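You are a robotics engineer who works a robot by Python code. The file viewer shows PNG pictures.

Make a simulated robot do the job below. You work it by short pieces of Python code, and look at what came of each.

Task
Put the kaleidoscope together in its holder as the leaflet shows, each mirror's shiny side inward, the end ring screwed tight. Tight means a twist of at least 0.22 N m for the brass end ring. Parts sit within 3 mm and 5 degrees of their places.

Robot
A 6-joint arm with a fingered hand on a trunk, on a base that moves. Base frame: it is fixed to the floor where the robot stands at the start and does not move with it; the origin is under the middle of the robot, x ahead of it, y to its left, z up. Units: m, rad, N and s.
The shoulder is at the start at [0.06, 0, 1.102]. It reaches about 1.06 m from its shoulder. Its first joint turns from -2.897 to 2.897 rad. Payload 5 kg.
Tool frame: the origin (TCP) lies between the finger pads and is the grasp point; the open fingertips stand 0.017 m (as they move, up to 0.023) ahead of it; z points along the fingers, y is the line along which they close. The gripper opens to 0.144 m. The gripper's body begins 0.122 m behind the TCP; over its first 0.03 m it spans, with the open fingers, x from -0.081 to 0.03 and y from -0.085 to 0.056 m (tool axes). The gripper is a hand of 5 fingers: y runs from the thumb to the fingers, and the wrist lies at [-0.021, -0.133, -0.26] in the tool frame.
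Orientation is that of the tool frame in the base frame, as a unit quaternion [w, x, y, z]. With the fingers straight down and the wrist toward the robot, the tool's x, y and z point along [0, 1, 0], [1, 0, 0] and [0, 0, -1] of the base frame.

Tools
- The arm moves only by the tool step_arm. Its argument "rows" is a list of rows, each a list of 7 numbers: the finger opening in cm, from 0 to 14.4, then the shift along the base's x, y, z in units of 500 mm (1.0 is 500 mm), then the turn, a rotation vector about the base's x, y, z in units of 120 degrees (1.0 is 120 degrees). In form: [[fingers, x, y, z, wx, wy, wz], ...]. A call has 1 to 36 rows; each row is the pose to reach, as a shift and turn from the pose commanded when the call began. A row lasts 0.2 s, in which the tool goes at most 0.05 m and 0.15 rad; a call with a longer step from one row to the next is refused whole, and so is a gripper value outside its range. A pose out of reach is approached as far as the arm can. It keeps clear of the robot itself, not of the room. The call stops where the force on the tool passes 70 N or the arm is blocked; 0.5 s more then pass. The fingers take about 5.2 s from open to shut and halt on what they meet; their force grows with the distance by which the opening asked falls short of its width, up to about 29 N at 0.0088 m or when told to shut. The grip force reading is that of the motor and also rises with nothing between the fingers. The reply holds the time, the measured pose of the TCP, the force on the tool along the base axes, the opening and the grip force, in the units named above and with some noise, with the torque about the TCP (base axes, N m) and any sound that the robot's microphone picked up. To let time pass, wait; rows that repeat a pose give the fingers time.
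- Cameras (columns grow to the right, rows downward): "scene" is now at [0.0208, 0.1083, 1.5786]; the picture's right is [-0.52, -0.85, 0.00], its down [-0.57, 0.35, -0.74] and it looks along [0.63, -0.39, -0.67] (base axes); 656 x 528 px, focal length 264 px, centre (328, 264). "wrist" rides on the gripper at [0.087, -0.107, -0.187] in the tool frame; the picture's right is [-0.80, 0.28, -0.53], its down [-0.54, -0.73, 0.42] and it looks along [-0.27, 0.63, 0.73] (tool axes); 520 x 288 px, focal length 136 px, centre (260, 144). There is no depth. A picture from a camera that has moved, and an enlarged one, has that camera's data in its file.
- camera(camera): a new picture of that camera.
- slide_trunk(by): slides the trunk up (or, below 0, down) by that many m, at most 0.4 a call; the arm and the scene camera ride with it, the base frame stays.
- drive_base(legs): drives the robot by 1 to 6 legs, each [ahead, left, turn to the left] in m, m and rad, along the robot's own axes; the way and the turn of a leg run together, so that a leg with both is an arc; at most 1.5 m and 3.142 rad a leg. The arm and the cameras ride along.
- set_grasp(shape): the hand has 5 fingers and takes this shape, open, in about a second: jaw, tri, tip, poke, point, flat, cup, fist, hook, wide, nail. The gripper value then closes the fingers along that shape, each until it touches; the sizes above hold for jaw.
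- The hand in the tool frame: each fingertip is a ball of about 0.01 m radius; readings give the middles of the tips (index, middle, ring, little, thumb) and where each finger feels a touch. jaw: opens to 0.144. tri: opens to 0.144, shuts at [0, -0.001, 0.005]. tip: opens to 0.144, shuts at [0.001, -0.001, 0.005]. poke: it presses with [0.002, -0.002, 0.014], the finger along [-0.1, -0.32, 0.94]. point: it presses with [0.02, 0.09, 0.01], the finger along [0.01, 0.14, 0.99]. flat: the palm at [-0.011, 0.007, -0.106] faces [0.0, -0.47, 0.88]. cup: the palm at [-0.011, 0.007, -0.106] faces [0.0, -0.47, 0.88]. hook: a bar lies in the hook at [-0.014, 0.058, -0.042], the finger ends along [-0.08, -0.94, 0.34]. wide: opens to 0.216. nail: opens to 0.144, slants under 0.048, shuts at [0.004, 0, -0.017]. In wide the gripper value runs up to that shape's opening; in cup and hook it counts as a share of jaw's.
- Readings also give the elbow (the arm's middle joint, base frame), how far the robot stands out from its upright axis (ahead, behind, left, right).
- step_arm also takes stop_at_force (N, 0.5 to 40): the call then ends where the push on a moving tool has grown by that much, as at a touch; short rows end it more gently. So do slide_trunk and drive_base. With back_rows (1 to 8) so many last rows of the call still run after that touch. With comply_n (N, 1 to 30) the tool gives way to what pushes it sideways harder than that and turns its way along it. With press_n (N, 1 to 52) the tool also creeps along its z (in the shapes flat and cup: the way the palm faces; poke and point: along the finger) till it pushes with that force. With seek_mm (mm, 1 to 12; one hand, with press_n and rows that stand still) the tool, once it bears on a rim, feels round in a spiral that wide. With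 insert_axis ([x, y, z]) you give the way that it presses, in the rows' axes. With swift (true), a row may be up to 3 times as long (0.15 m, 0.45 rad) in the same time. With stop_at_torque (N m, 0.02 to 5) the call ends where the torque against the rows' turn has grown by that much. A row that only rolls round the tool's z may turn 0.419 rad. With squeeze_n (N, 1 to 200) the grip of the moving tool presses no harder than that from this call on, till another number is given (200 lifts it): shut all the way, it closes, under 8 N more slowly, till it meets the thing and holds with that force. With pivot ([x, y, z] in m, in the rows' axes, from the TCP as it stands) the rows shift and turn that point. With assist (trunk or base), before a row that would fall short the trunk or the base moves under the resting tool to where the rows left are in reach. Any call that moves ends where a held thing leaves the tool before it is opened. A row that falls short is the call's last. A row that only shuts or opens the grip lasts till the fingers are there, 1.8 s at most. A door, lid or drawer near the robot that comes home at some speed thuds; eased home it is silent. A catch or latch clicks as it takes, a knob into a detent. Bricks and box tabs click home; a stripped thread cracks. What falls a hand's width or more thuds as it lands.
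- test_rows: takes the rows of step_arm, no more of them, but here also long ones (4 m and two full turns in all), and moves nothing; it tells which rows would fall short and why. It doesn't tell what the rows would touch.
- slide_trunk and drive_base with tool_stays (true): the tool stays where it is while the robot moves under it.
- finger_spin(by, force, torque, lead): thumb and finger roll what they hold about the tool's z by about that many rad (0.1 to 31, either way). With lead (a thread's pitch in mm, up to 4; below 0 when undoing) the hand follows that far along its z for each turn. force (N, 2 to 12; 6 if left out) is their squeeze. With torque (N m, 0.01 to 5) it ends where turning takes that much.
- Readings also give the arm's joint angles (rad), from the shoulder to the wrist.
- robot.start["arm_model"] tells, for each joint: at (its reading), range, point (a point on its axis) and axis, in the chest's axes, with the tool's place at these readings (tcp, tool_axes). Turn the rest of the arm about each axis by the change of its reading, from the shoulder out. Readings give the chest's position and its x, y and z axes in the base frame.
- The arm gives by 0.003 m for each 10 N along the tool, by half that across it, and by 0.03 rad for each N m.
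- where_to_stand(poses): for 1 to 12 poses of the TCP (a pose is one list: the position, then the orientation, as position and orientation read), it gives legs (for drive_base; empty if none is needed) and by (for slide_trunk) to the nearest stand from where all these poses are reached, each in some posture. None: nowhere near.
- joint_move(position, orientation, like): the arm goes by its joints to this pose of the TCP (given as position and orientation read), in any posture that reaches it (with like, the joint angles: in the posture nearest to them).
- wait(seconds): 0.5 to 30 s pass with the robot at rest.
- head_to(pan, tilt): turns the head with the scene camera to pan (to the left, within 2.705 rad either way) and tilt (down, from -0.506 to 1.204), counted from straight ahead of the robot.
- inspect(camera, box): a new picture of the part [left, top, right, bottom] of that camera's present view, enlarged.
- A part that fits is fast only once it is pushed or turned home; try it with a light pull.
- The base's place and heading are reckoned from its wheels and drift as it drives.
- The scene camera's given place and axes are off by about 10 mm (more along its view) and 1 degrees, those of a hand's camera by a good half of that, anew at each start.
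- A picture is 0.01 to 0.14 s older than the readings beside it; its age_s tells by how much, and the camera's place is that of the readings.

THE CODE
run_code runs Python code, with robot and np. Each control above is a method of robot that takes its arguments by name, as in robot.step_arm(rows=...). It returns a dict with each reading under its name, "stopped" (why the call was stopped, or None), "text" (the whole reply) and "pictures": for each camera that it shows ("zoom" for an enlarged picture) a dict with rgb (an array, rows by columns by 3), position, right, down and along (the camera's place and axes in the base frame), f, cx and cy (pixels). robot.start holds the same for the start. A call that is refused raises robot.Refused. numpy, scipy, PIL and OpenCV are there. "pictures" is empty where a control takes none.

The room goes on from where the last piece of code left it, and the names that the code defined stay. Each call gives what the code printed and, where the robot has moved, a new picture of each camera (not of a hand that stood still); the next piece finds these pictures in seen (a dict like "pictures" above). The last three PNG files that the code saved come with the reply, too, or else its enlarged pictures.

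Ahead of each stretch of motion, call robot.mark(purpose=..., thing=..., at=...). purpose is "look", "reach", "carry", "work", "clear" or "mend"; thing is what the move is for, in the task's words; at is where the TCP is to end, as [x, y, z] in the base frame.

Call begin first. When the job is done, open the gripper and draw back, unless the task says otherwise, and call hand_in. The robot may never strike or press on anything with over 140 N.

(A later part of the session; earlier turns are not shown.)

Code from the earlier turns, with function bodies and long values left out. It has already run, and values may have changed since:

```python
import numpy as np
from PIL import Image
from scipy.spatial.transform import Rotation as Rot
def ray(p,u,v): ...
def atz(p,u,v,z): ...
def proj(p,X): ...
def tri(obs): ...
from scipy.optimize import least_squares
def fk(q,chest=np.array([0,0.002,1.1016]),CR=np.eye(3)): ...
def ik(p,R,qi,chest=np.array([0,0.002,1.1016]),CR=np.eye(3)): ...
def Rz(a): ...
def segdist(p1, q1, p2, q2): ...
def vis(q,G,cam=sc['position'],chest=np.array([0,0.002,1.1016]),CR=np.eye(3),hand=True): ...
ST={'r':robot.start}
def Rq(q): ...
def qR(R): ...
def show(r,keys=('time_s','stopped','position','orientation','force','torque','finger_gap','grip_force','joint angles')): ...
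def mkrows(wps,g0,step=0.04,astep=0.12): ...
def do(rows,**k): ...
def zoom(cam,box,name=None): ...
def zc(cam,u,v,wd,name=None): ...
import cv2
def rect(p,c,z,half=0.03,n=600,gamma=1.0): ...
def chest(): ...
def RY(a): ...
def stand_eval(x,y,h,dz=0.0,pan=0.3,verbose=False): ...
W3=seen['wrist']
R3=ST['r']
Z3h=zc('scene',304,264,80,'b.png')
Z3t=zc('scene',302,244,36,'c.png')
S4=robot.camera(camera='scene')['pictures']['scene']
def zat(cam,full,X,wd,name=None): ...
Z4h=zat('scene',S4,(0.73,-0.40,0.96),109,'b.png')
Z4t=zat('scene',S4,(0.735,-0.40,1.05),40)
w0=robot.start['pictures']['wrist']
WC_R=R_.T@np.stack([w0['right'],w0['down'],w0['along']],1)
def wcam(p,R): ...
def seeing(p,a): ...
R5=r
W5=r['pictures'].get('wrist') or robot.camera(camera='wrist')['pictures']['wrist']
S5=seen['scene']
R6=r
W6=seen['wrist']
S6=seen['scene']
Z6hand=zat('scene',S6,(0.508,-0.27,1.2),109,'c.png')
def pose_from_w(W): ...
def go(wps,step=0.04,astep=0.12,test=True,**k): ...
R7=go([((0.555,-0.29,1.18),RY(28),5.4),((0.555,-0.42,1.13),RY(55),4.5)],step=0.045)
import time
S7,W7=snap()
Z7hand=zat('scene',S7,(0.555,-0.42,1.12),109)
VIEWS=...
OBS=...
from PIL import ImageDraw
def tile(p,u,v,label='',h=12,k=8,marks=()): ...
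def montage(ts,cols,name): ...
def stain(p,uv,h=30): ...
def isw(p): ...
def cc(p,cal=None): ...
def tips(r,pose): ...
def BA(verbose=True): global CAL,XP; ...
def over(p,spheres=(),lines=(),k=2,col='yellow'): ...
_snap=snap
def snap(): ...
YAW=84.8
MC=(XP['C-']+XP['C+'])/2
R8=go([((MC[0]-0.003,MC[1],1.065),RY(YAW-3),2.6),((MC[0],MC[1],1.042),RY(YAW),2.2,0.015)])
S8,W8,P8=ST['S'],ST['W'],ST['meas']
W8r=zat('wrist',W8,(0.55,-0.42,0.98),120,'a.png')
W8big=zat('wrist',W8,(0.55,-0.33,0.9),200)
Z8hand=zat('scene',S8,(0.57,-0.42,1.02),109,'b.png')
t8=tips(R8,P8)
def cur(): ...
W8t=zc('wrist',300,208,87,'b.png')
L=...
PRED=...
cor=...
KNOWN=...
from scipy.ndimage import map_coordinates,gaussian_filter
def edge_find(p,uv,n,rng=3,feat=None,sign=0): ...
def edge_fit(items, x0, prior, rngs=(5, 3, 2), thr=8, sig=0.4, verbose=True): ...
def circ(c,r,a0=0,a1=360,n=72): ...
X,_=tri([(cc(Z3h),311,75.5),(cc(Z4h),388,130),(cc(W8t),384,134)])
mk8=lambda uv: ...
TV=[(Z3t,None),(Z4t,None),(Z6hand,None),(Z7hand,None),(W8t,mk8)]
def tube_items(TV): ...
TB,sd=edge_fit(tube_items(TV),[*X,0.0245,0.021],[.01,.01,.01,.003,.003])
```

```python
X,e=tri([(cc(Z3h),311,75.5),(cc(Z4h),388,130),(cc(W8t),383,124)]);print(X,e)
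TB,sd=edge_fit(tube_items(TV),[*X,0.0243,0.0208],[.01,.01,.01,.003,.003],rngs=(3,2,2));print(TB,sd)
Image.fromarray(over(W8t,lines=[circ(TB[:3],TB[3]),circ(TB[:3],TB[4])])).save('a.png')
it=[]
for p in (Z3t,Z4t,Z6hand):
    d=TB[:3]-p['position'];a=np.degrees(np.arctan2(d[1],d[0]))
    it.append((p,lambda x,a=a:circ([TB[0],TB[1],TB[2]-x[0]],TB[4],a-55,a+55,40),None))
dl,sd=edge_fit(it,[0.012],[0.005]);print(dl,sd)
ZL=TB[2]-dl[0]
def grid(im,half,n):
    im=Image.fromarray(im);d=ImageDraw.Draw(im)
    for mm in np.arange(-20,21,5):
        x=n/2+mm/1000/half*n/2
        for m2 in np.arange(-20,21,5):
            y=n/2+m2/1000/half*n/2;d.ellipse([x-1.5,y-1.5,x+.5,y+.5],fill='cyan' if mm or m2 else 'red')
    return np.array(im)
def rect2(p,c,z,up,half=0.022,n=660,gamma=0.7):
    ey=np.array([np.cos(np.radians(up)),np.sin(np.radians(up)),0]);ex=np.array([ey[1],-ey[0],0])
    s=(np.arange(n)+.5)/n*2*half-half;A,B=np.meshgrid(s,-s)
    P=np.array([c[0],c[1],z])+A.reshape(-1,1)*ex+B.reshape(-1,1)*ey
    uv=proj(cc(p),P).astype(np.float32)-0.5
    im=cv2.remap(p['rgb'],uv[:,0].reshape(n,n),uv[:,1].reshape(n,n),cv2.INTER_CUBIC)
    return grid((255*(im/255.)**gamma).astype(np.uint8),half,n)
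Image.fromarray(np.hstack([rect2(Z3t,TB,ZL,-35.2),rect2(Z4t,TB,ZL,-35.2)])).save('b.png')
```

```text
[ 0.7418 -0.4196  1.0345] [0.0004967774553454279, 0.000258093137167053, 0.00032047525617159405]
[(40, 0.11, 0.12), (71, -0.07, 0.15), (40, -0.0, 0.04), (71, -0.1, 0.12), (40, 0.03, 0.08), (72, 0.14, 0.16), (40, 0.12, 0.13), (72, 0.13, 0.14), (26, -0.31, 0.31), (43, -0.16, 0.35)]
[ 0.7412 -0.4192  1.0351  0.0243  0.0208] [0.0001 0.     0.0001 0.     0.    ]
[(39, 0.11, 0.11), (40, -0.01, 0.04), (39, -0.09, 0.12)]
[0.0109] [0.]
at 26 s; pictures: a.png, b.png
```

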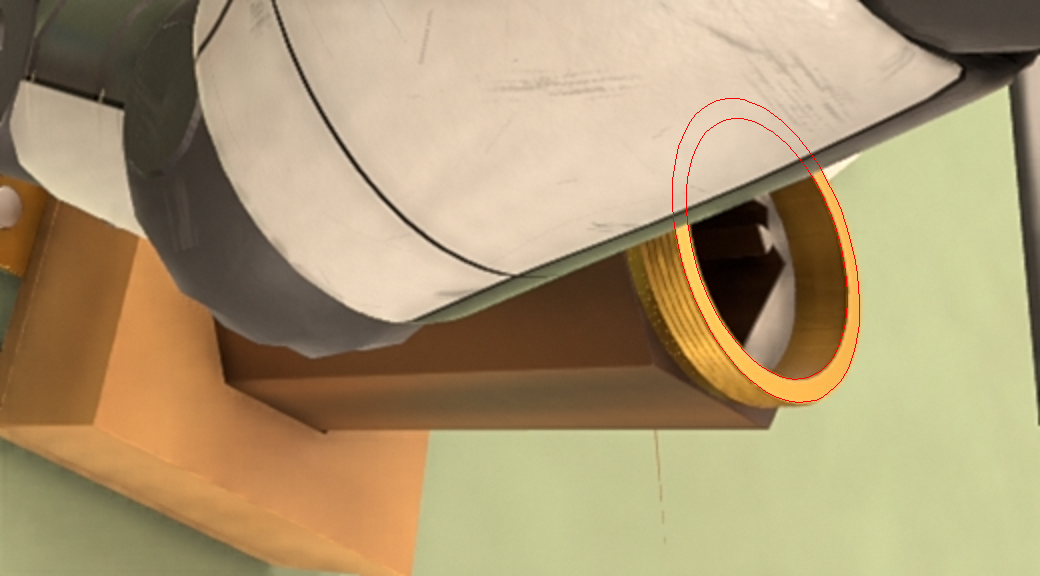

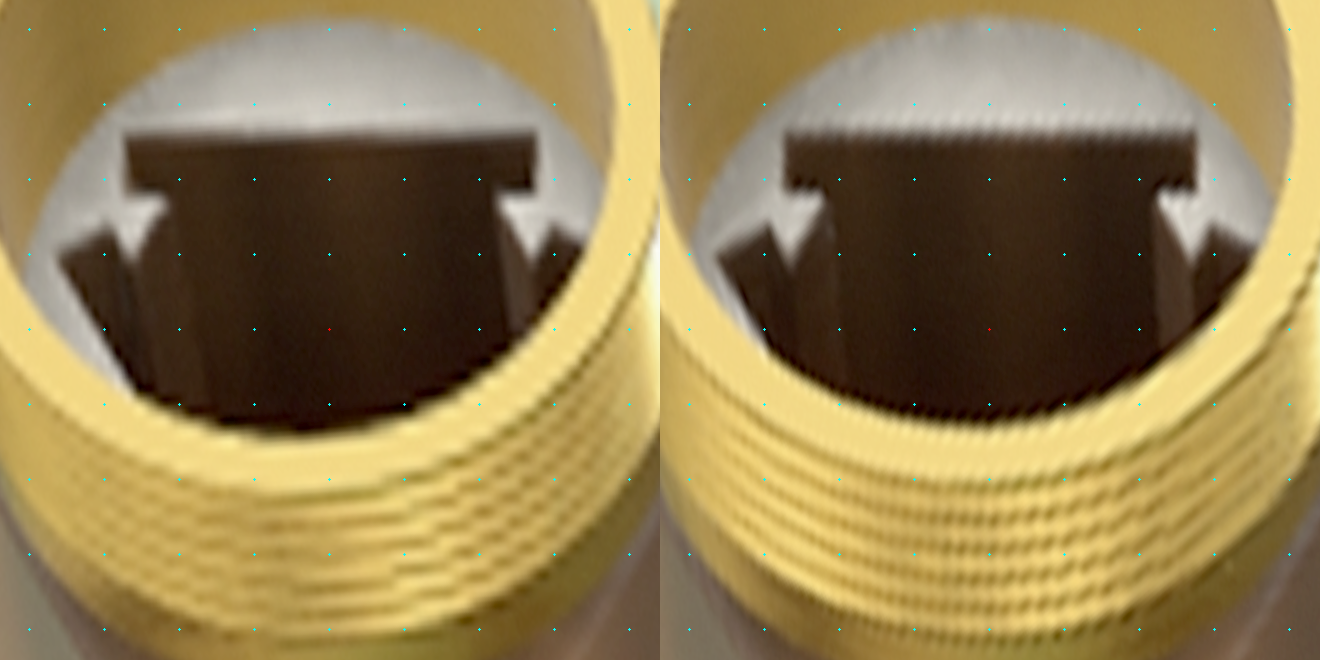

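```python
MC=(XP['C-']+XP['C+'])/2
G=np.array([MC[0]-0.0003,MC[1],1.014])
robot.mark(purpose='reach',thing='mirror',at=G.tolist())
r=go([(G,RY(YAW),1.4,0.012)])
if np.linalg.norm(ST['meas'][0]-G)<0.0015:
    r=robot.step_arm(rows=[[0,0,0,0,0,0,0]],squeeze_n=10);ST['r']=r;ST['g']=0;print(r['text'])
S9,W9=snap()
_=zat('wrist',W9,(0.58,-0.42,0.98),100,'a.png')
_=zat('scene',S9,(0.58,-0.42,0.99),90,'b.png')
```

```text
time_s: 27.3 | position: [0.5857, -0.4217, 1.0135] | force: [-0.3, 0.0, 0.3] | torque: [0.0, -0.02, -0.03] | finger_gap: 0.0142 | grip_force: 0.1 | fingertips: [[0.0121, 0.0184, 0.0054], [-0.0122, 0.0168, 0.0059], [-0.0349, -0.0105, -0.0796], [-0.0518, -0.0125, -0.0869], [-0.0001, -0.0156, 0.0044]] | joint angles: [0.658, 0.382, 0.0, 1.634, -0.049, 1.841, -2.855] | joints allow a turn about the tool's z of: [1.745, -0.175] | chest position: [0.096, -0.2181, 1.1012]
meas [ 0.5852 -0.4234  1.012 ] err mm [ 0.4 -1.5 -2. ] deg [0.16 0.13 0.29]
at 27 s; pictures: scene, wrist, a.png, b.png
```

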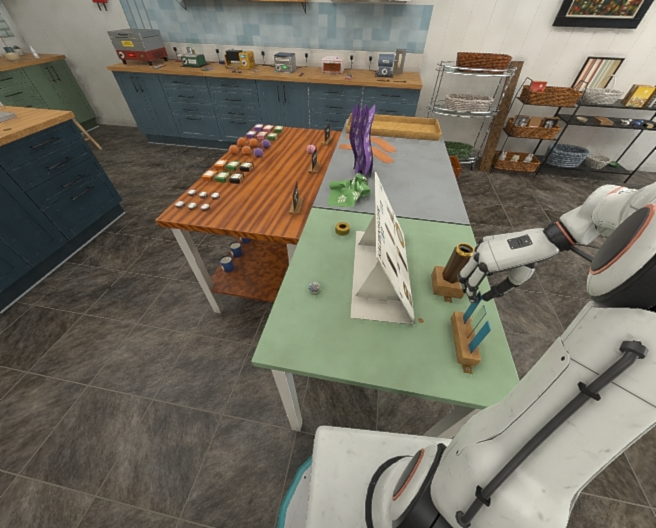

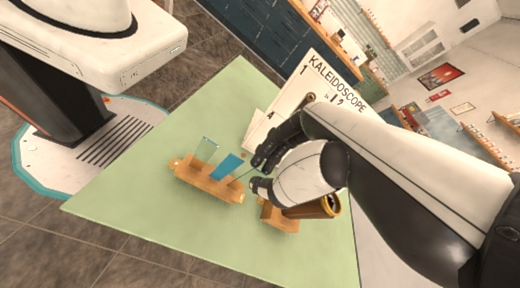

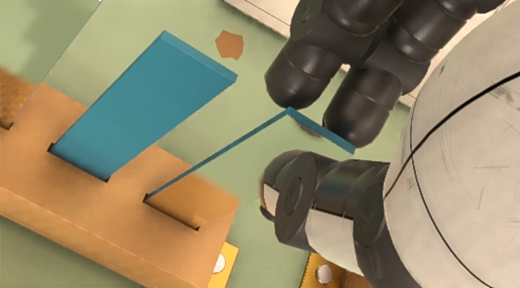

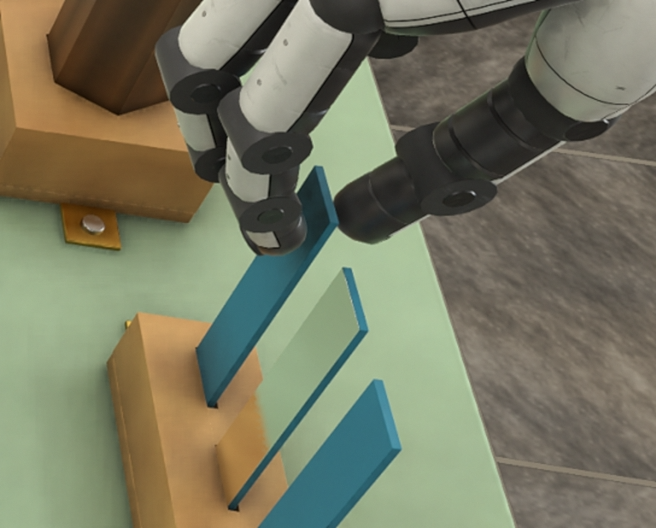

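```python
print(ST['meas'][0]);S9,W9=snap();print(ST['meas'][0]);P9=ST['meas']
W9r=zat('wrist',W9,(0.56,-0.42,0.98),120);Z9hand=zat('scene',S9,(0.58,-0.42,0.99),109);W9t=zat('wrist',W9,TB[:3],87)
t9=tips(ST['r'],P9)
Image.fromarray(over(W9r,[(t,0.01) for t in t9[[0,1,4]]],[[XP[a+'-'],XP[a+'+']] for a in 'ABC'])).save('a.png')
print('mirror in tool',P9[1].T@(XP['C-']-P9[0]),P9[1].T@(XP['C+']-P9[0]))
print(robot.test_rows(rows=[[1.4,0,0,0,0,0,0]])['text'],t9[[0,1,4]])
```

```text
[ 0.5852 -0.4234  1.012 ]
[ 0.5852 -0.4234  1.012 ]
mirror in tool [ 0.0132  0.0015 -0.0049] [-0.0126  0.0014 -0.005 ]
every row is in reach
fingertips at the last pose, as now bent (base frame): [[0.575, -0.403, 1.007], [0.598, -0.407, 1.008], [0.619, -0.436, 1.092], [0.636, -0.439, 1.101], [0.583, -0.438, 1.009]] [[ 0.5747 -0.404   1.0067]
 [ 0.5987 -0.4077  1.0061]
 [ 0.5839 -0.439   1.0075]]
at 27 s; pictures: scene, wrist, a.png
```

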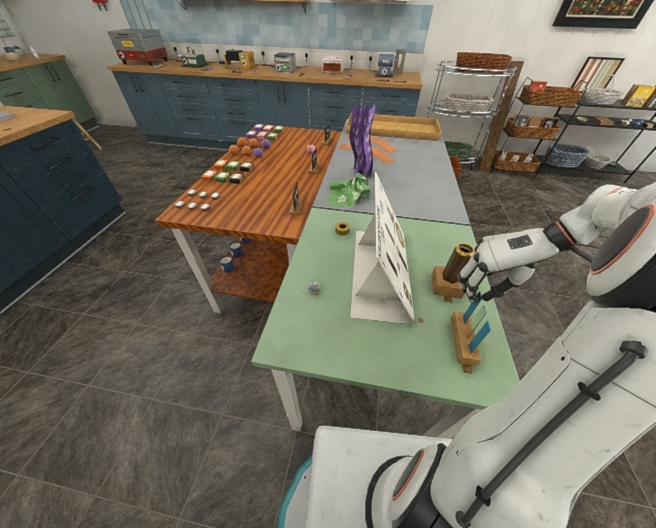

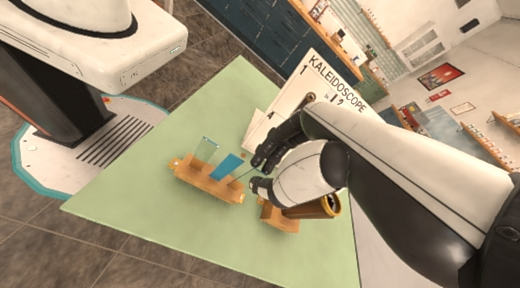

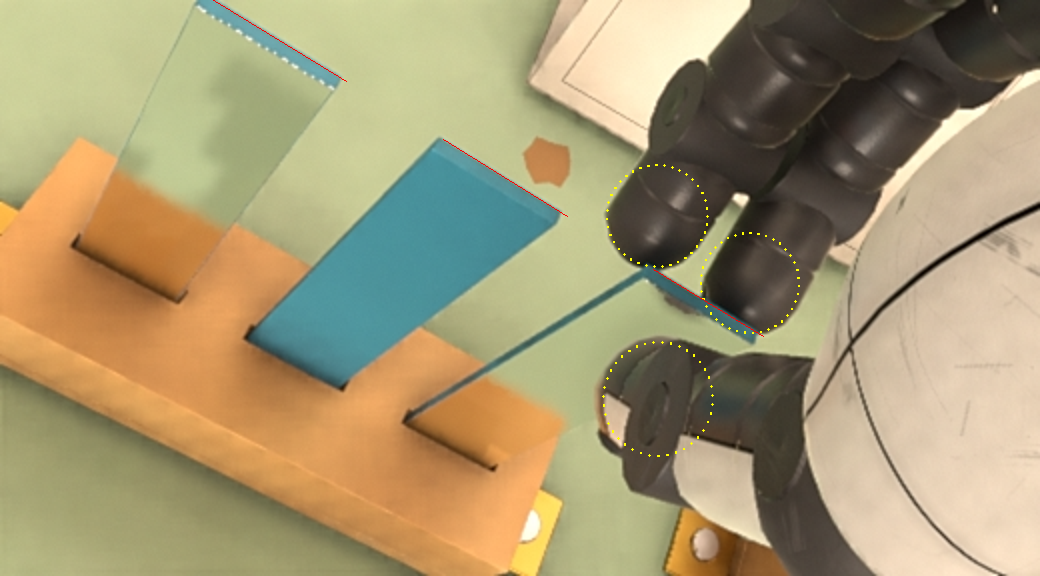

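```python
def grip(g,n=1,**k):
    r=robot.step_arm(rows=[[g,0,0,0,0,0,0]]*n,**k);ST['r']=r;ST['g']=g
    print(' | '.join(l for l in r['text'].split('\n') if not l.startswith(('elbow','trunk travel','robot x','stands out','chest','head pan','shape'))))
    snap();print('meas',ST['meas'][0]);return r
r=grip(0,squeeze_n=10)
S10,W10=ST['S'],ST['W']
W10r=zat('wrist',W10,(0.56,-0.42,0.98),120);Z10=zat('scene',S10,(0.58,-0.42,0.97),109)
Image.fromarray(over(W10r,[],[[XP[a+'-'],XP[a+'+']] for a in 'ABC'])).save('a.png')
Image.fromarray(over(Z10,[],[[XP[a+'-'],XP[a+'+']] for a in 'ABC'],k=1)).save('b.png')
```

```text
time_s: 28.8 | position: [0.5856, -0.4214, 1.0135] | orientation: [0.0, 0.044, 0.999, 0.0] | force: [-0.2, -0.5, -0.6] | mean force: [-0.07, -0.06, 0.11] | torque: [0.02, -0.05, 0.0] | finger_gap: 0.0001 | grip_force: 9.9 | fingertips: [[0.0131, 0.0095, 0.0059], [-0.0133, 0.0076, 0.0056], [-0.0354, -0.0099, -0.0857], [-0.0505, -0.0104, -0.0956], [0.0001, -0.0108, 0.004]] | touch: [[0.0125, 0.0, 0.0057], [-0.0122, 0.0009, 0.0053], -, -, [-0.0002, -0.0023, 0.0034]] | joint angles: [0.658, 0.38, 0.0, 1.635, -0.049, 1.84, -2.855] | joints allow a turn about the tool's z of: [1.745, -0.175]
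meas [ 0.585  -0.4232  1.012 ]
at 29 s; pictures: scene, wrist, a.png, b.png
```

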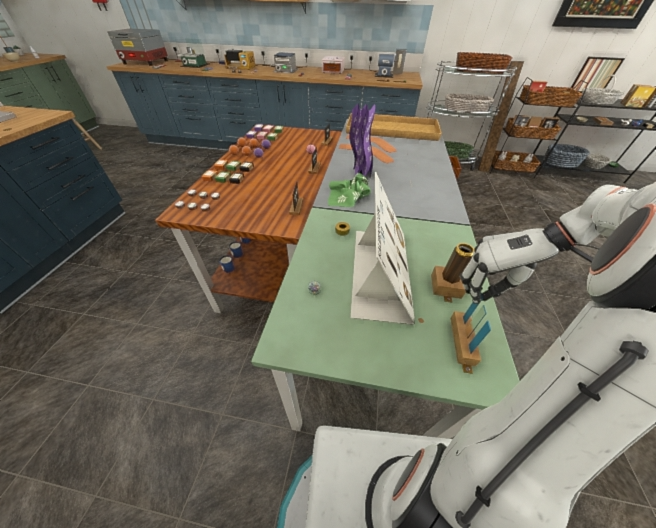

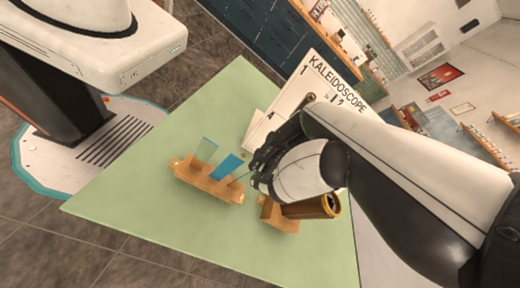

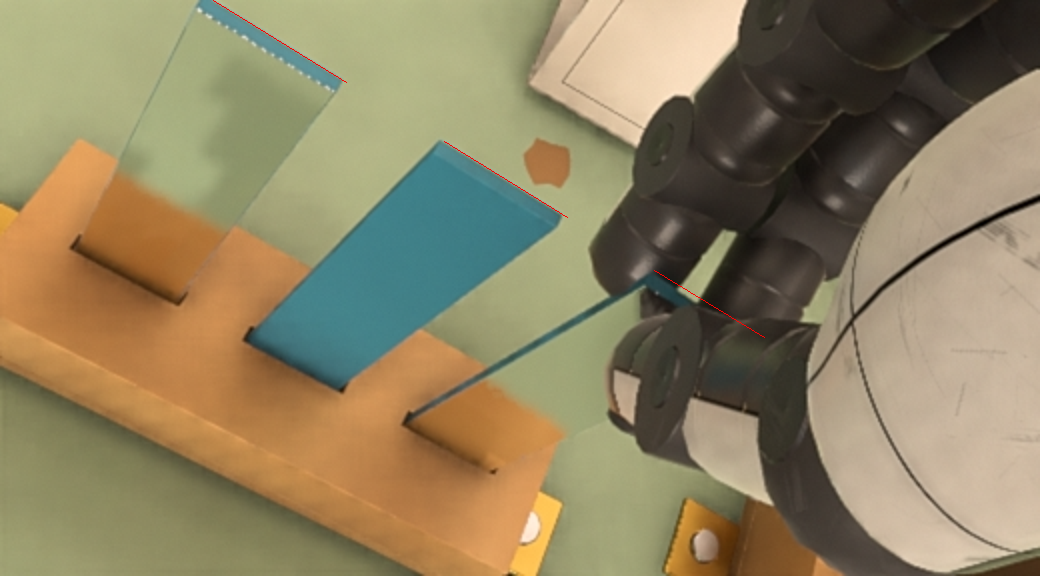

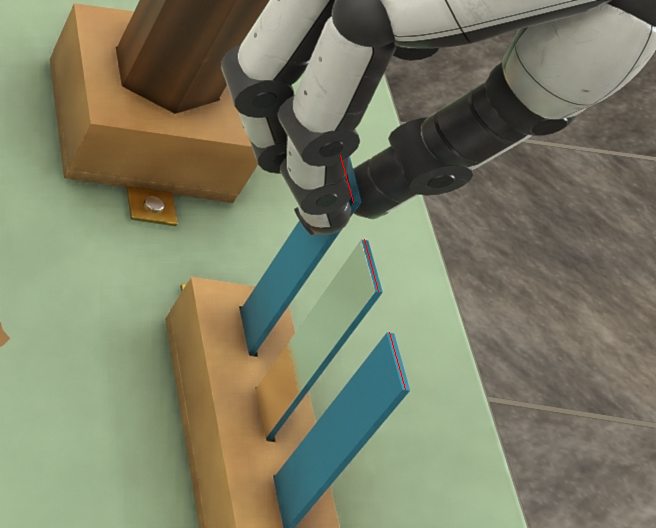

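```python
for n,rr,W in [('0',robot.start,w0),('3',R3,W3),('5',R5,W5),('6',R6,W6),('7',R7,W7),('8',R8,W8),('8r',R8,W8r),('8t',R8,W8t),('10',r,W10),('10r',r,W10r),('10s',r,seen['wrist'])]:
    p_,R_=np.array(rr['position']),Rq(rr['orientation']);M=np.stack([W['right'],W['down'],W['along']],1)
    pf,Rf,_=fk(np.array(rr['joint angles']),np.array(rr['chest position']),np.array(rr['chest axes']).T)
    print(n,R_.T@(W['position']-p_),np.degrees(Rot.from_matrix(R_.T@M@WC_R.T).as_rotvec()).round(2),W['position'],W.get('age_s'),'fk',((pf-p_)*1000).round(1))
for S in (S4,S5,S6,S7,S8,S9,S10): print(S['position'],S['along'],S['right'])
```

```text
0 [ 0.0872 -0.1077 -0.1873] [0. 0. 0.] [0.2459 0.45   1.3498] 0.05 fk [-1.5  0.4  1.6]
3 [ 0.0846 -0.107  -0.1876] [ 0.02 -0.03 -0.14] [0.3847 0.4962 1.3287] 0.029 fk [-1.5 -2.   0.7]
5 [ 0.0869 -0.1068 -0.1877] [-0.09 -0.05 -0.15] [0.4096 0.0165 1.4192] 0.032 fk [ 0.3 -1.9  0.8]
6 [ 0.0856 -0.1086 -0.1865] [-0.11 -0.19 -0.23] [ 0.3725 -0.2427  1.3793] 0.029 fk [-1.3 -2.4 -0. ]
7 [ 0.0857 -0.1058 -0.1868] [-0.02  0.04 -0.02] [ 0.4199 -0.4555  1.3179] 0.048 fk [1.8 1.3 0.1]
8 [ 0.0872 -0.1083 -0.1874] [-0.07  0.01 -0.05] [ 0.4857 -0.5177  1.2307] 0.044 fk [-0.3  0.1  0.1]
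8r [ 0.0872 -0.1083 -0.1874] [-0.07  0.01 -0.05] [ 0.4857 -0.5177  1.2307] 0.044 fk [-0.3  0.1  0.1]
8t [ 0.0872 -0.1083 -0.1874] [-0.07  0.01 -0.05] [ 0.4857 -0.5177  1.2307] 0.044 fk [-0.3  0.1  0.1]
10 [ 0.0871 -0.1102 -0.1856] [-0.13  0.08 -0.16] [ 0.4892 -0.5235  1.1991] 0.04 fk [ 0.1 -1.1  0.1]
10r [ 0.0871 -0.1102 -0.1856] [-0.13  0.08 -0.16] [ 0.4892 -0.5235  1.1991] 0.04 fk [ 0.1 -1.1  0.1]
10s [ 0.0871 -0.1102 -0.1856] [-0.13  0.08 -0.16] [ 0.4892 -0.5235  1.1991] 0.04 fk [ 0.1 -1.1  0.1]
[ 0.1256 -0.0502  1.5726] [ 0.6932  0.0687 -0.7175] [ 0.1009 -0.9949  0.0022]
[ 0.1252 -0.0527  1.5729] [ 0.6933  0.0699 -0.7172] [ 0.101  -0.9949  0.0006]
[ 0.125  -0.0531  1.5729] [ 0.6934  0.0702 -0.7171] [ 0.1011 -0.9949  0.0004]
[ 0.1258 -0.0541  1.573 ] [ 0.693   0.0706 -0.7174] [ 0.101  -0.9949 -0.0003]
[ 0.1262 -0.0542  1.573 ] [ 0.6929  0.0707 -0.7176] [ 0.1011 -0.9949 -0.0004]
[ 0.1265 -0.0544  1.5731] [ 0.6928  0.0708 -0.7177] [ 0.1011 -0.9949 -0.0005]
[ 0.1264 -0.0544  1.573 ] [ 0.6928  0.0707 -0.7177] [ 0.1011 -0.9949 -0.0005]
at 29 s; pictures: none, as the robot has not moved
```

```python
def rep(): return np.array(ST['r']['position']),Rq(ST['r']['orientation'])
def cur(): return ST['cmd'] if ST.get('cmd') is not None else rep()
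def go(wps,step=0.04,astep=0.12,test=True,**k):
    rows=mkrows(wps,ST['g'],step,astep)
    if test:
        t=robot.test_rows(rows=rows)['text']
        if 'every row is in reach' not in t: raise Exception(t)
    r=robot.step_arm(rows=rows,**k);ST['r']=r;ST['g']=rows[-1][0]
    snap()
    print(' | '.join(l for l in r['text'].split('\n') if not l.startswith(('elbow','trunk travel','robot x','stands out','chest','head pan','shape','orientation'))))
    p,R=rep()
    if r['stopped'] or 'out of reach' in r['text'] or 'press_n' in k or 'comply_n' in k: ST['cmd']=None
    else: ST['cmd']=(np.array(wps[-1][0],float),wps[-1][1])
    print('err mm',((p-wps[-1][0])*1000).round(1),'deg',np.degrees(Rot.from_matrix(R@wps[-1][1].T).as_rotvec()).round(2),'pic',((ST['meas'][0]-wps[-1][0])*1000).round(1))
    return r
ST['cmd']=(np.array([0.5856,-0.4215,1.0135]),RY(84.96))
def dirv(a): return np.array([np.cos(np.radians(a)),np.sin(np.radians(a)),0])
def slot(a): return np.array([TB[0],TB[1],ZL])+0.01105*dirv(a)
s1=slot(84.8);p,R=cur()
robot.mark(purpose='carry',thing='mirror',at=[float(s1[0]),float(s1[1]),1.055])
R11=go([(p+[0,0,0.048],R,0,0.012),((0.60,-0.42,1.16),R,0,0.03),((0.64,-0.417,1.20),R,0,0.03),((s1[0],s1[1],1.205),R,0,0.028)])
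S11,W11=ST['S'],ST['W']
W11m=zat('wrist',W11,(s1[0],s1[1],1.09),87,'a.png')
Z11m=zat('scene',S11,(s1[0],s1[1],1.11),109,'b.png')
```

```text
Traceback (most recent call last):
  File "code37", line 22, in <module>
    R11=go([(p+[0,0,0.048],R,0,0.012),((0.60,-0.42,1.16),R,0,0.03),((0.64,-0.417,1.20),R,0,0.03),((s1[0],s1[1],1.205),R,0,0.028)])
  File "code37", line 8, in go
    if 'every row is in reach' not in t: raise Exception(t)
                                         ^^^^^^^^^^^^^^^^^^
Exception: would fall short: row 15 (row 15: joint 5, 6 at its end (1 is at the shoulder); short by 0.006 m and 0.0 rad; the last pose is in reach with the trunk moved by 0.05 m; with assist the robot looks for a place from which the rows are in reach)
fingertips at the last pose, as now bent (base frame): [[0.729, -0.399, 1.199], [0.755, -0.402, 1.199], [0.775, -0.422, 1.291], [0.791, -0.424, 1.3], [0.741, -0.42, 1.201]]
at 29 s; pictures: scene, wrist
```

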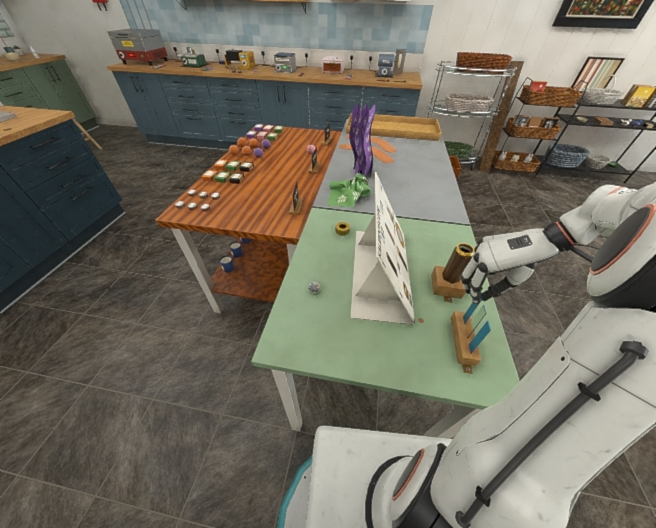

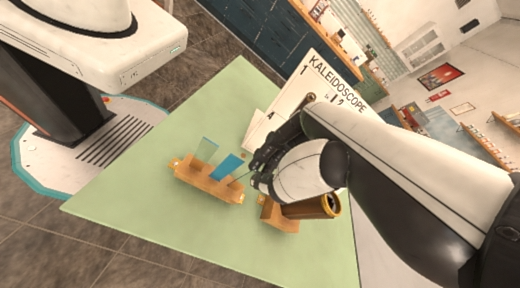

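```python
r=robot.slide_trunk(by=0.07);ST['r']=r;ST['cmd']=None;print(r['text'])
S11,W11=snap();R11=r
W11m=zat('wrist',W11,(0.585,-0.422,1.0),87,'a.png')
Z11m=zat('scene',S11,(0.585,-0.422,0.99),109,'b.png')
```

```text
time_s: 30.2
position: [0.5861, -0.4226, 1.0837]
orientation: [0.0, 0.044, 0.999, 0.0]
force: [0.1, -0.3, -0.3]
torque: [-0.03, -0.05, 0.0]
finger_gap: 0.0001
grip_force: 10.1
shape: tri
fingertips: [[0.0131, 0.0095, 0.0059], [-0.0133, 0.0076, 0.0056], [-0.0361, -0.0066, -0.0925], [-0.0522, -0.0075, -0.0998], [0.0001, -0.0108, 0.004]]
touch: [[0.0129, 0.0003, 0.0046], [-0.0121, 0.0006, 0.0055], -, -, [0.0002, -0.0019, 0.0031]]
joint angles: [0.658, 0.38, 0.0, 1.635, -0.049, 1.84, -2.857]
elbow: [0.2898, -0.3198, 1.4846]
trunk travel left (down, up): [-0.581, 0.009]
robot x, y, heading: [0.0934, -0.2192, 0.003]
stands out: [0.582, 0.319, 0.319, 0.408]
chest position: [0.0956, -0.2199, 1.1708]
chest axes: [[1.0, 0.0023, -0.0009], [-0.0023, 1.0, 0.0004], [0.0009, -0.0004, 1.0]]
head pan, tilt: [0.099, 0.799]
at 30 s; pictures: scene, wrist, a.png, b.png
```

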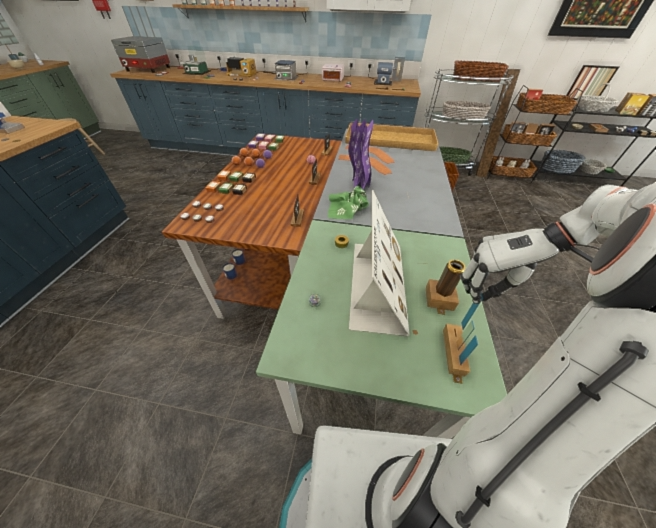

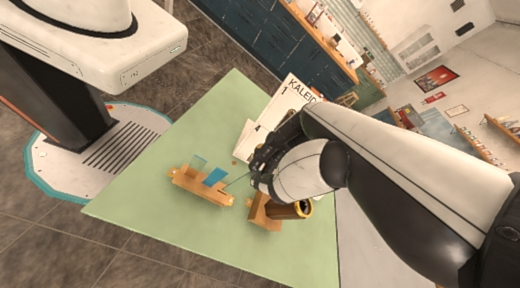

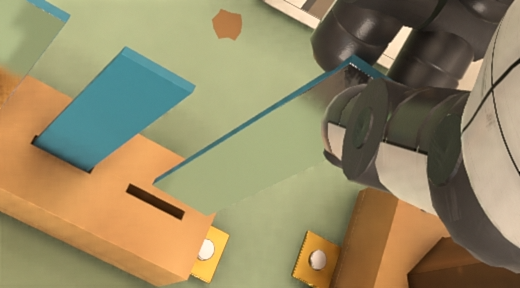

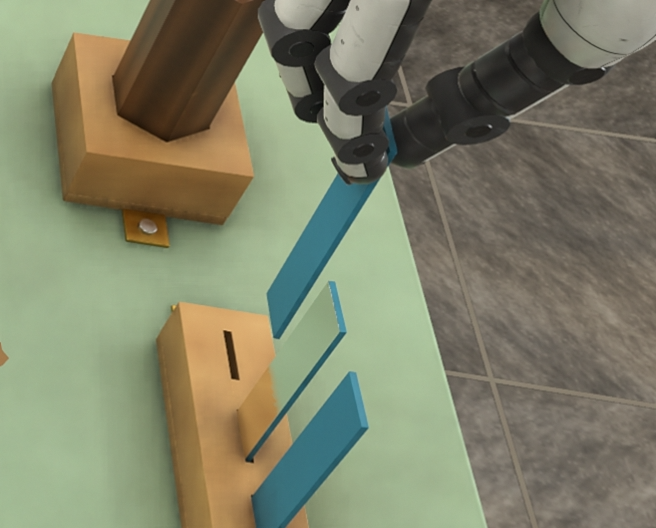

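```python
def boxfit_items(p,getpose,mask=None,edges=None,zr=(0.02,0.85)):
    pass
MW,MT=0.0258,0.0026
def mpose(x): # x: bottom centre, yaw of back normal (rad), lean rotvec x,y
    R=Rot.from_rotvec([x[4],x[5],0]).as_matrix()@Rot.from_rotvec([0,0,x[3]]).as_matrix()
    return x[:3],R   # local: x=normal, y=width, z=up
def mpt(x,a,b,h):
    o,R=mpose(x);return o+R@np.array([a*MT/2,b*MW/2,h])
def seg(A,B,n,t0=0.1,t1=0.9): return A+(B-A)*np.linspace(t0,t1,n)[:,None]
def mlines(x,L):
    o=[[mpt(x,a,b,h) for a,b in((1,1),(1,-1),(-1,-1),(-1,1),(1,1))] for h in (0,L)]
    return o+[[mpt(x,a,b,0),mpt(x,a,b,L)] for a in(1,-1) for b in (1,-1)]
b0=tri([(cc(Z11m),277.5,338.5),(cc(W11m),154,182.5)]);b1=tri([(cc(Z11m),269.5,293.5),(cc(W11m),215,213)]);tp=tri([(cc(Z11m),393,156),(cc(W11m),351,59)])
print(b0,b1,tp,np.linalg.norm(b0[0]-tp[0]))
Image.fromarray(over(W11m,[],[[XP[a+'-'],XP[a+'+']] for a in 'AB']+[[b1[0],b0[0],tp[0]]])).save('a.png')
Image.fromarray(over(Z11m,[],[[XP[a+'-'],XP[a+'+']] for a in 'AB']+[[b1[0],b0[0],tp[0]]])[180:900,300:1000]).save('b.png')
```

```text
(array([ 0.5699, -0.429 ,  0.9393]), [0.0003252000772344218, 0.0003252000772345496]) (array([ 0.5967, -0.4317,  0.9391]), [0.0007737150968362143, 0.0007737150968361784]) (array([ 0.5711, -0.4218,  1.0859]), [0.00024491838953482904, 0.00024491838953477174]) 0.14675443667026467
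at 30 s; pictures: a.png, b.png
```

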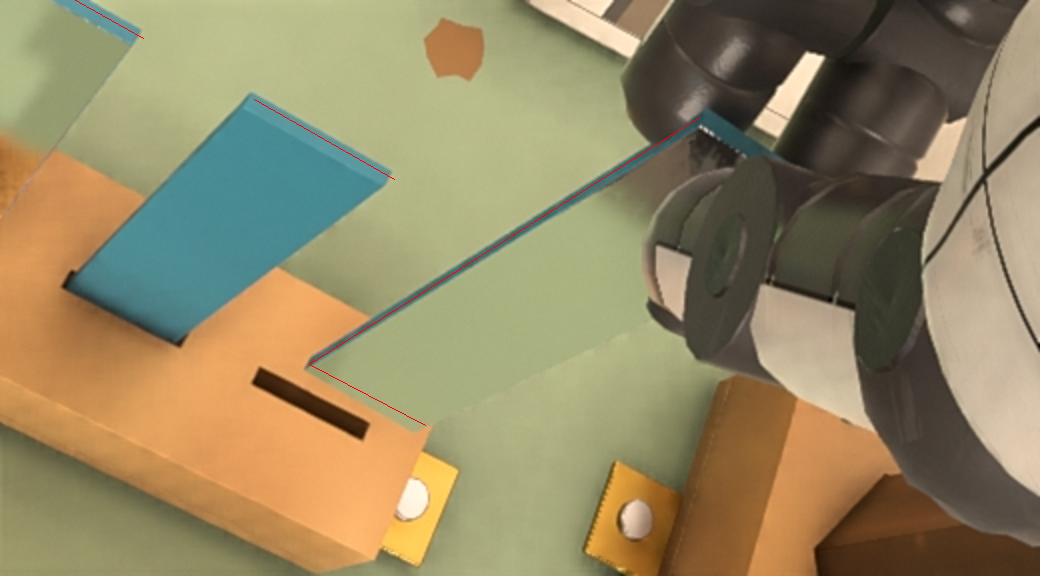

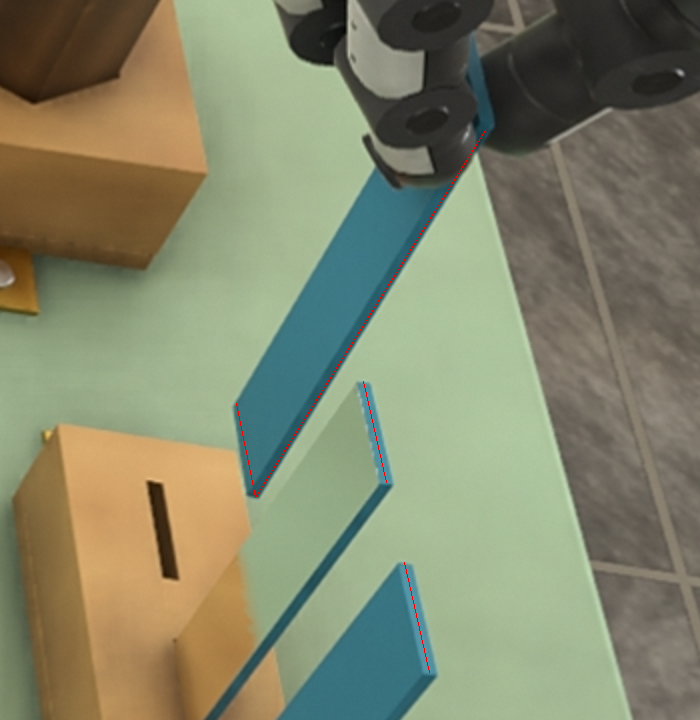

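```python
ML=0.148
blue=lambda im: im[...,2]-im[...,0]
def mirror_items(p,x,hr=(0.004,0.09),mask=None,bottom=True,top=False):
    q=cc(p);o,R=mpose(x);c=R.T@(q['position']-o);it=[]
    fa=1 if c[0]>0 else -1;fb=1 if c[1]>0 else -1     # visible big face (1 = blue back), visible side
    def add(fn,inside):
        if inside is None: it.append((p,fn,mask));return
        uv=proj(q,fn(x));t=uv[-1]-uv[0];n=np.array([-t[1],t[0]]);sg=np.sign((proj(q,inside)-uv.mean(0))@n)
        it.append((p,fn,mask,blue,sg))
    hm=sum(hr)/2;n=30
    ed=lambda a,b:(lambda x:seg(mpt(x,a,b,hr[0]),mpt(x,a,b,hr[1]),n,0,1))
    add(ed(-fa,fb),mpt(x,fa,fb,hm))
    if fa==1: add(ed(fa,-fb),mpt(x,fa,0,hm))
    else: add(ed(fa,fb),mpt(x,-fa,fb,hm));add(ed(fa,-fb),None)
    if bottom: add(lambda x:seg(mpt(x,fa,1,0),mpt(x,fa,-1,0),20),mpt(x,fa,0,0.01) if fa==1 else None)
    return it
def mfit(views,x0,rngs=(4,3,2),thr=4):
    it=[]
    for v in views: it+=mirror_items(v[0],x0,*v[1:])
    x,sd=edge_fit(it,x0,[.005,.005,.005,.1,.1,.1],rngs=rngs,thr=thr)
    print('bottom',x[:3],'yaw/lean deg',np.degrees(x[3:]).round(2),'sd mm',(sd[:3]*1000).round(2),np.degrees(sd[3:]).round(2));return x
x0=np.array([0.5828,-0.4302,0.939,np.radians(84.8),-0.049,0.008])
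XM=mfit([(W11m,(0.004,0.09)),(Z11m,(0.004,0.10))],x0)
Image.fromarray(over(W11m,[],mlines(XM,ML))).save('a.png')
Image.fromarray(over(Z11m,[],mlines(XM,ML))[180:900,300:1000]).save('b.png')
def plan(x,target,yaw):
    o,R=mpose(x);dR=Rz(yaw)@R.T;p,Rt=cur()
    return np.array(target)+dR@(p-o),dR@Rt
print(plan(XM,s1+[0,0,0.023],84.8))
```

```text
[(30, 0.28, 0.28), (30, -0.12, 0.12), (25, -0.0, 0.2), (20, -0.12, 0.12), (30, 0.08, 0.15), (30, 0.11, 0.15), (20, -0.27, 0.27)]
bottom [ 0.5828 -0.4303  0.9376] yaw/lean deg [82.64 -2.84  0.64] sd mm [0.06 0.03 0.11] [0.11 0.04 0.06]
(array([ 0.7439, -0.4077,  1.1935]), array([[-0.9987,  0.0501,  0.0093],
       [ 0.0505,  0.9975,  0.0499],
       [-0.0068,  0.0503, -0.9987]]))
at 30 s; pictures: a.png, b.png
```

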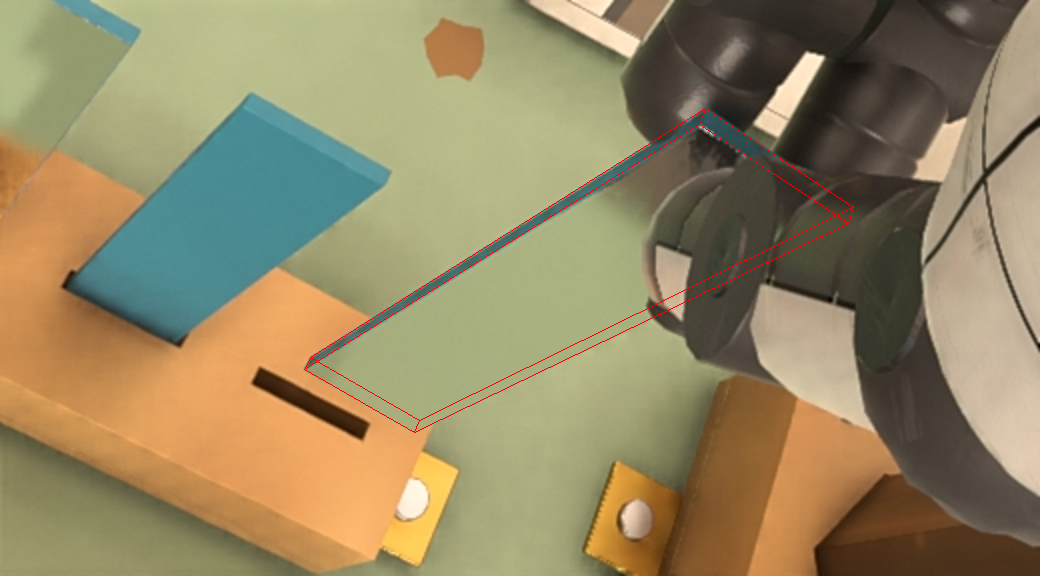

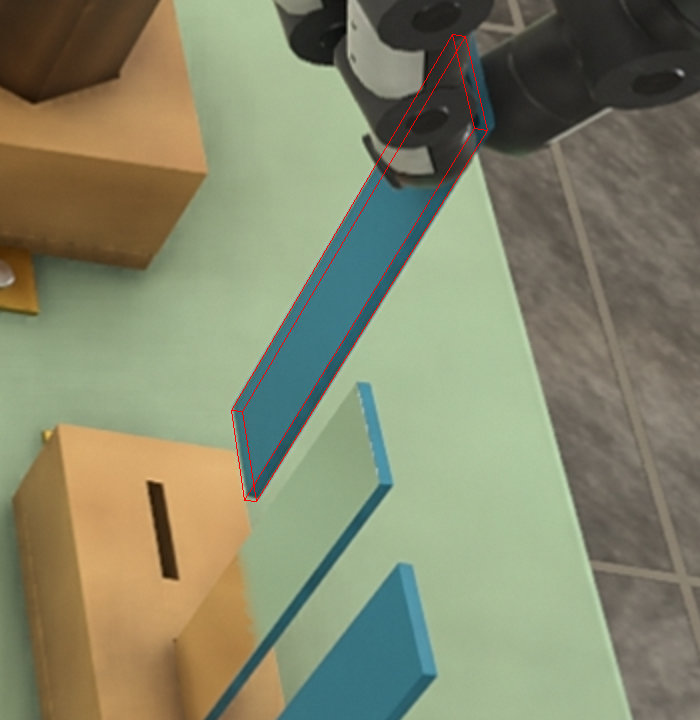

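```python
def crop(p,X,h=60,k=5,lines=(),lines2=(),gamma=1.0):
    q=cc(p);u,v=proj(q,np.array(X))
    M=np.array([[k,0,(h-u+0.5)*k-0.5],[0,k,(h-v+0.5)*k-0.5]],float)
    im=cv2.warpAffine(p['rgb'],M,(int(2*h*k),int(2*h*k)),flags=cv2.INTER_CUBIC);im=np.ascontiguousarray((255*(im/255.)**gamma).astype(np.uint8))
    for LL,col in((lines,(255,0,0)),(lines2,(0,255,0))):
        for L in LL:
            uv=((proj(q,np.array(L))-[u,v]+h)*k-0.5)*16
            cv2.polylines(im,[uv.round().astype(np.int32)],False,col,1,cv2.LINE_8,4)
    return im
Image.fromarray(np.hstack([crop(p,XM[:3],lines=mlines(XM,ML)) for p in (W11m,Z11m)])).save('c.png')
pt,Rt=plan(XM,s1+[0,0,0.023],84.8);p,R=cur()
R12=go([((0.62,-0.42,1.165),Rt,0,0.03),((0.675,-0.414,1.198),Rt,0,0.03),(pt,Rt,0,0.02)])
def slotline(a):
    n,t=dirv(a),dirv(a+90);c=np.array([TB[0],TB[1],ZL])
    return [c+n*r_+t*w_ for r_,w_ in((.0091,.0107),(.0091,.0137),(.013,.0137),(.013,-.0137),(.0091,-.0137),(.0091,-.0107))]
def tubelines(): return [circ(TB[:3],TB[3]),circ(TB[:3],TB[4])]+[slotline(a) for a in (84.8,-35.2,204.8)]
def look2():
    return zat('wrist',ST['W'],TB[:3]+[0,0,0.025],87),zat('scene',ST['S'],TB[:3]+[0,0,0.04],109)
W12m,Z12m=look2()
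XM=np.r_[s1+[0,0,0.023],np.radians(84.8),0,0]
Image.fromarray(W12m['rgb']).save('a.png')
Image.fromarray(np.hstack([crop(p,TB[:3],h=82,k=4,lines=mlines(XM,ML),lines2=tubelines()) for p in (W12m,Z12m)])).save('b.png')
```

```text
time_s: 32.8 | position: [0.7415, -0.4073, 1.1944] | force: [0.6, 0.5, -0.5] | torque: [-0.02, 0.04, 0.03] | finger_gap: 0.0001 | grip_force: 10.0 | fingertips: [[0.0131, 0.0095, 0.0059], [-0.0133, 0.0076, 0.0056], [-0.0361, -0.0066, -0.0925], [-0.0522, -0.0075, -0.0998], [0.0001, -0.0108, 0.004]] | touch: [[0.0133, 0.0013, 0.0054], [-0.0124, 0.0011, 0.0056], -, -, [0.0006, -0.0018, 0.0043]] | joint angles: [0.513, 0.782, 0.0, 0.754, -0.26, 2.403, -2.826] | joints allow a turn about the tool's z of: [4.014, 0.0]
err mm [-2.4  0.4  0.9] deg [-0.    0.12 -0.21] pic [-1.3  0.3  0. ]
at 33 s; pictures: scene, wrist, c.png, a.png, b.png
```

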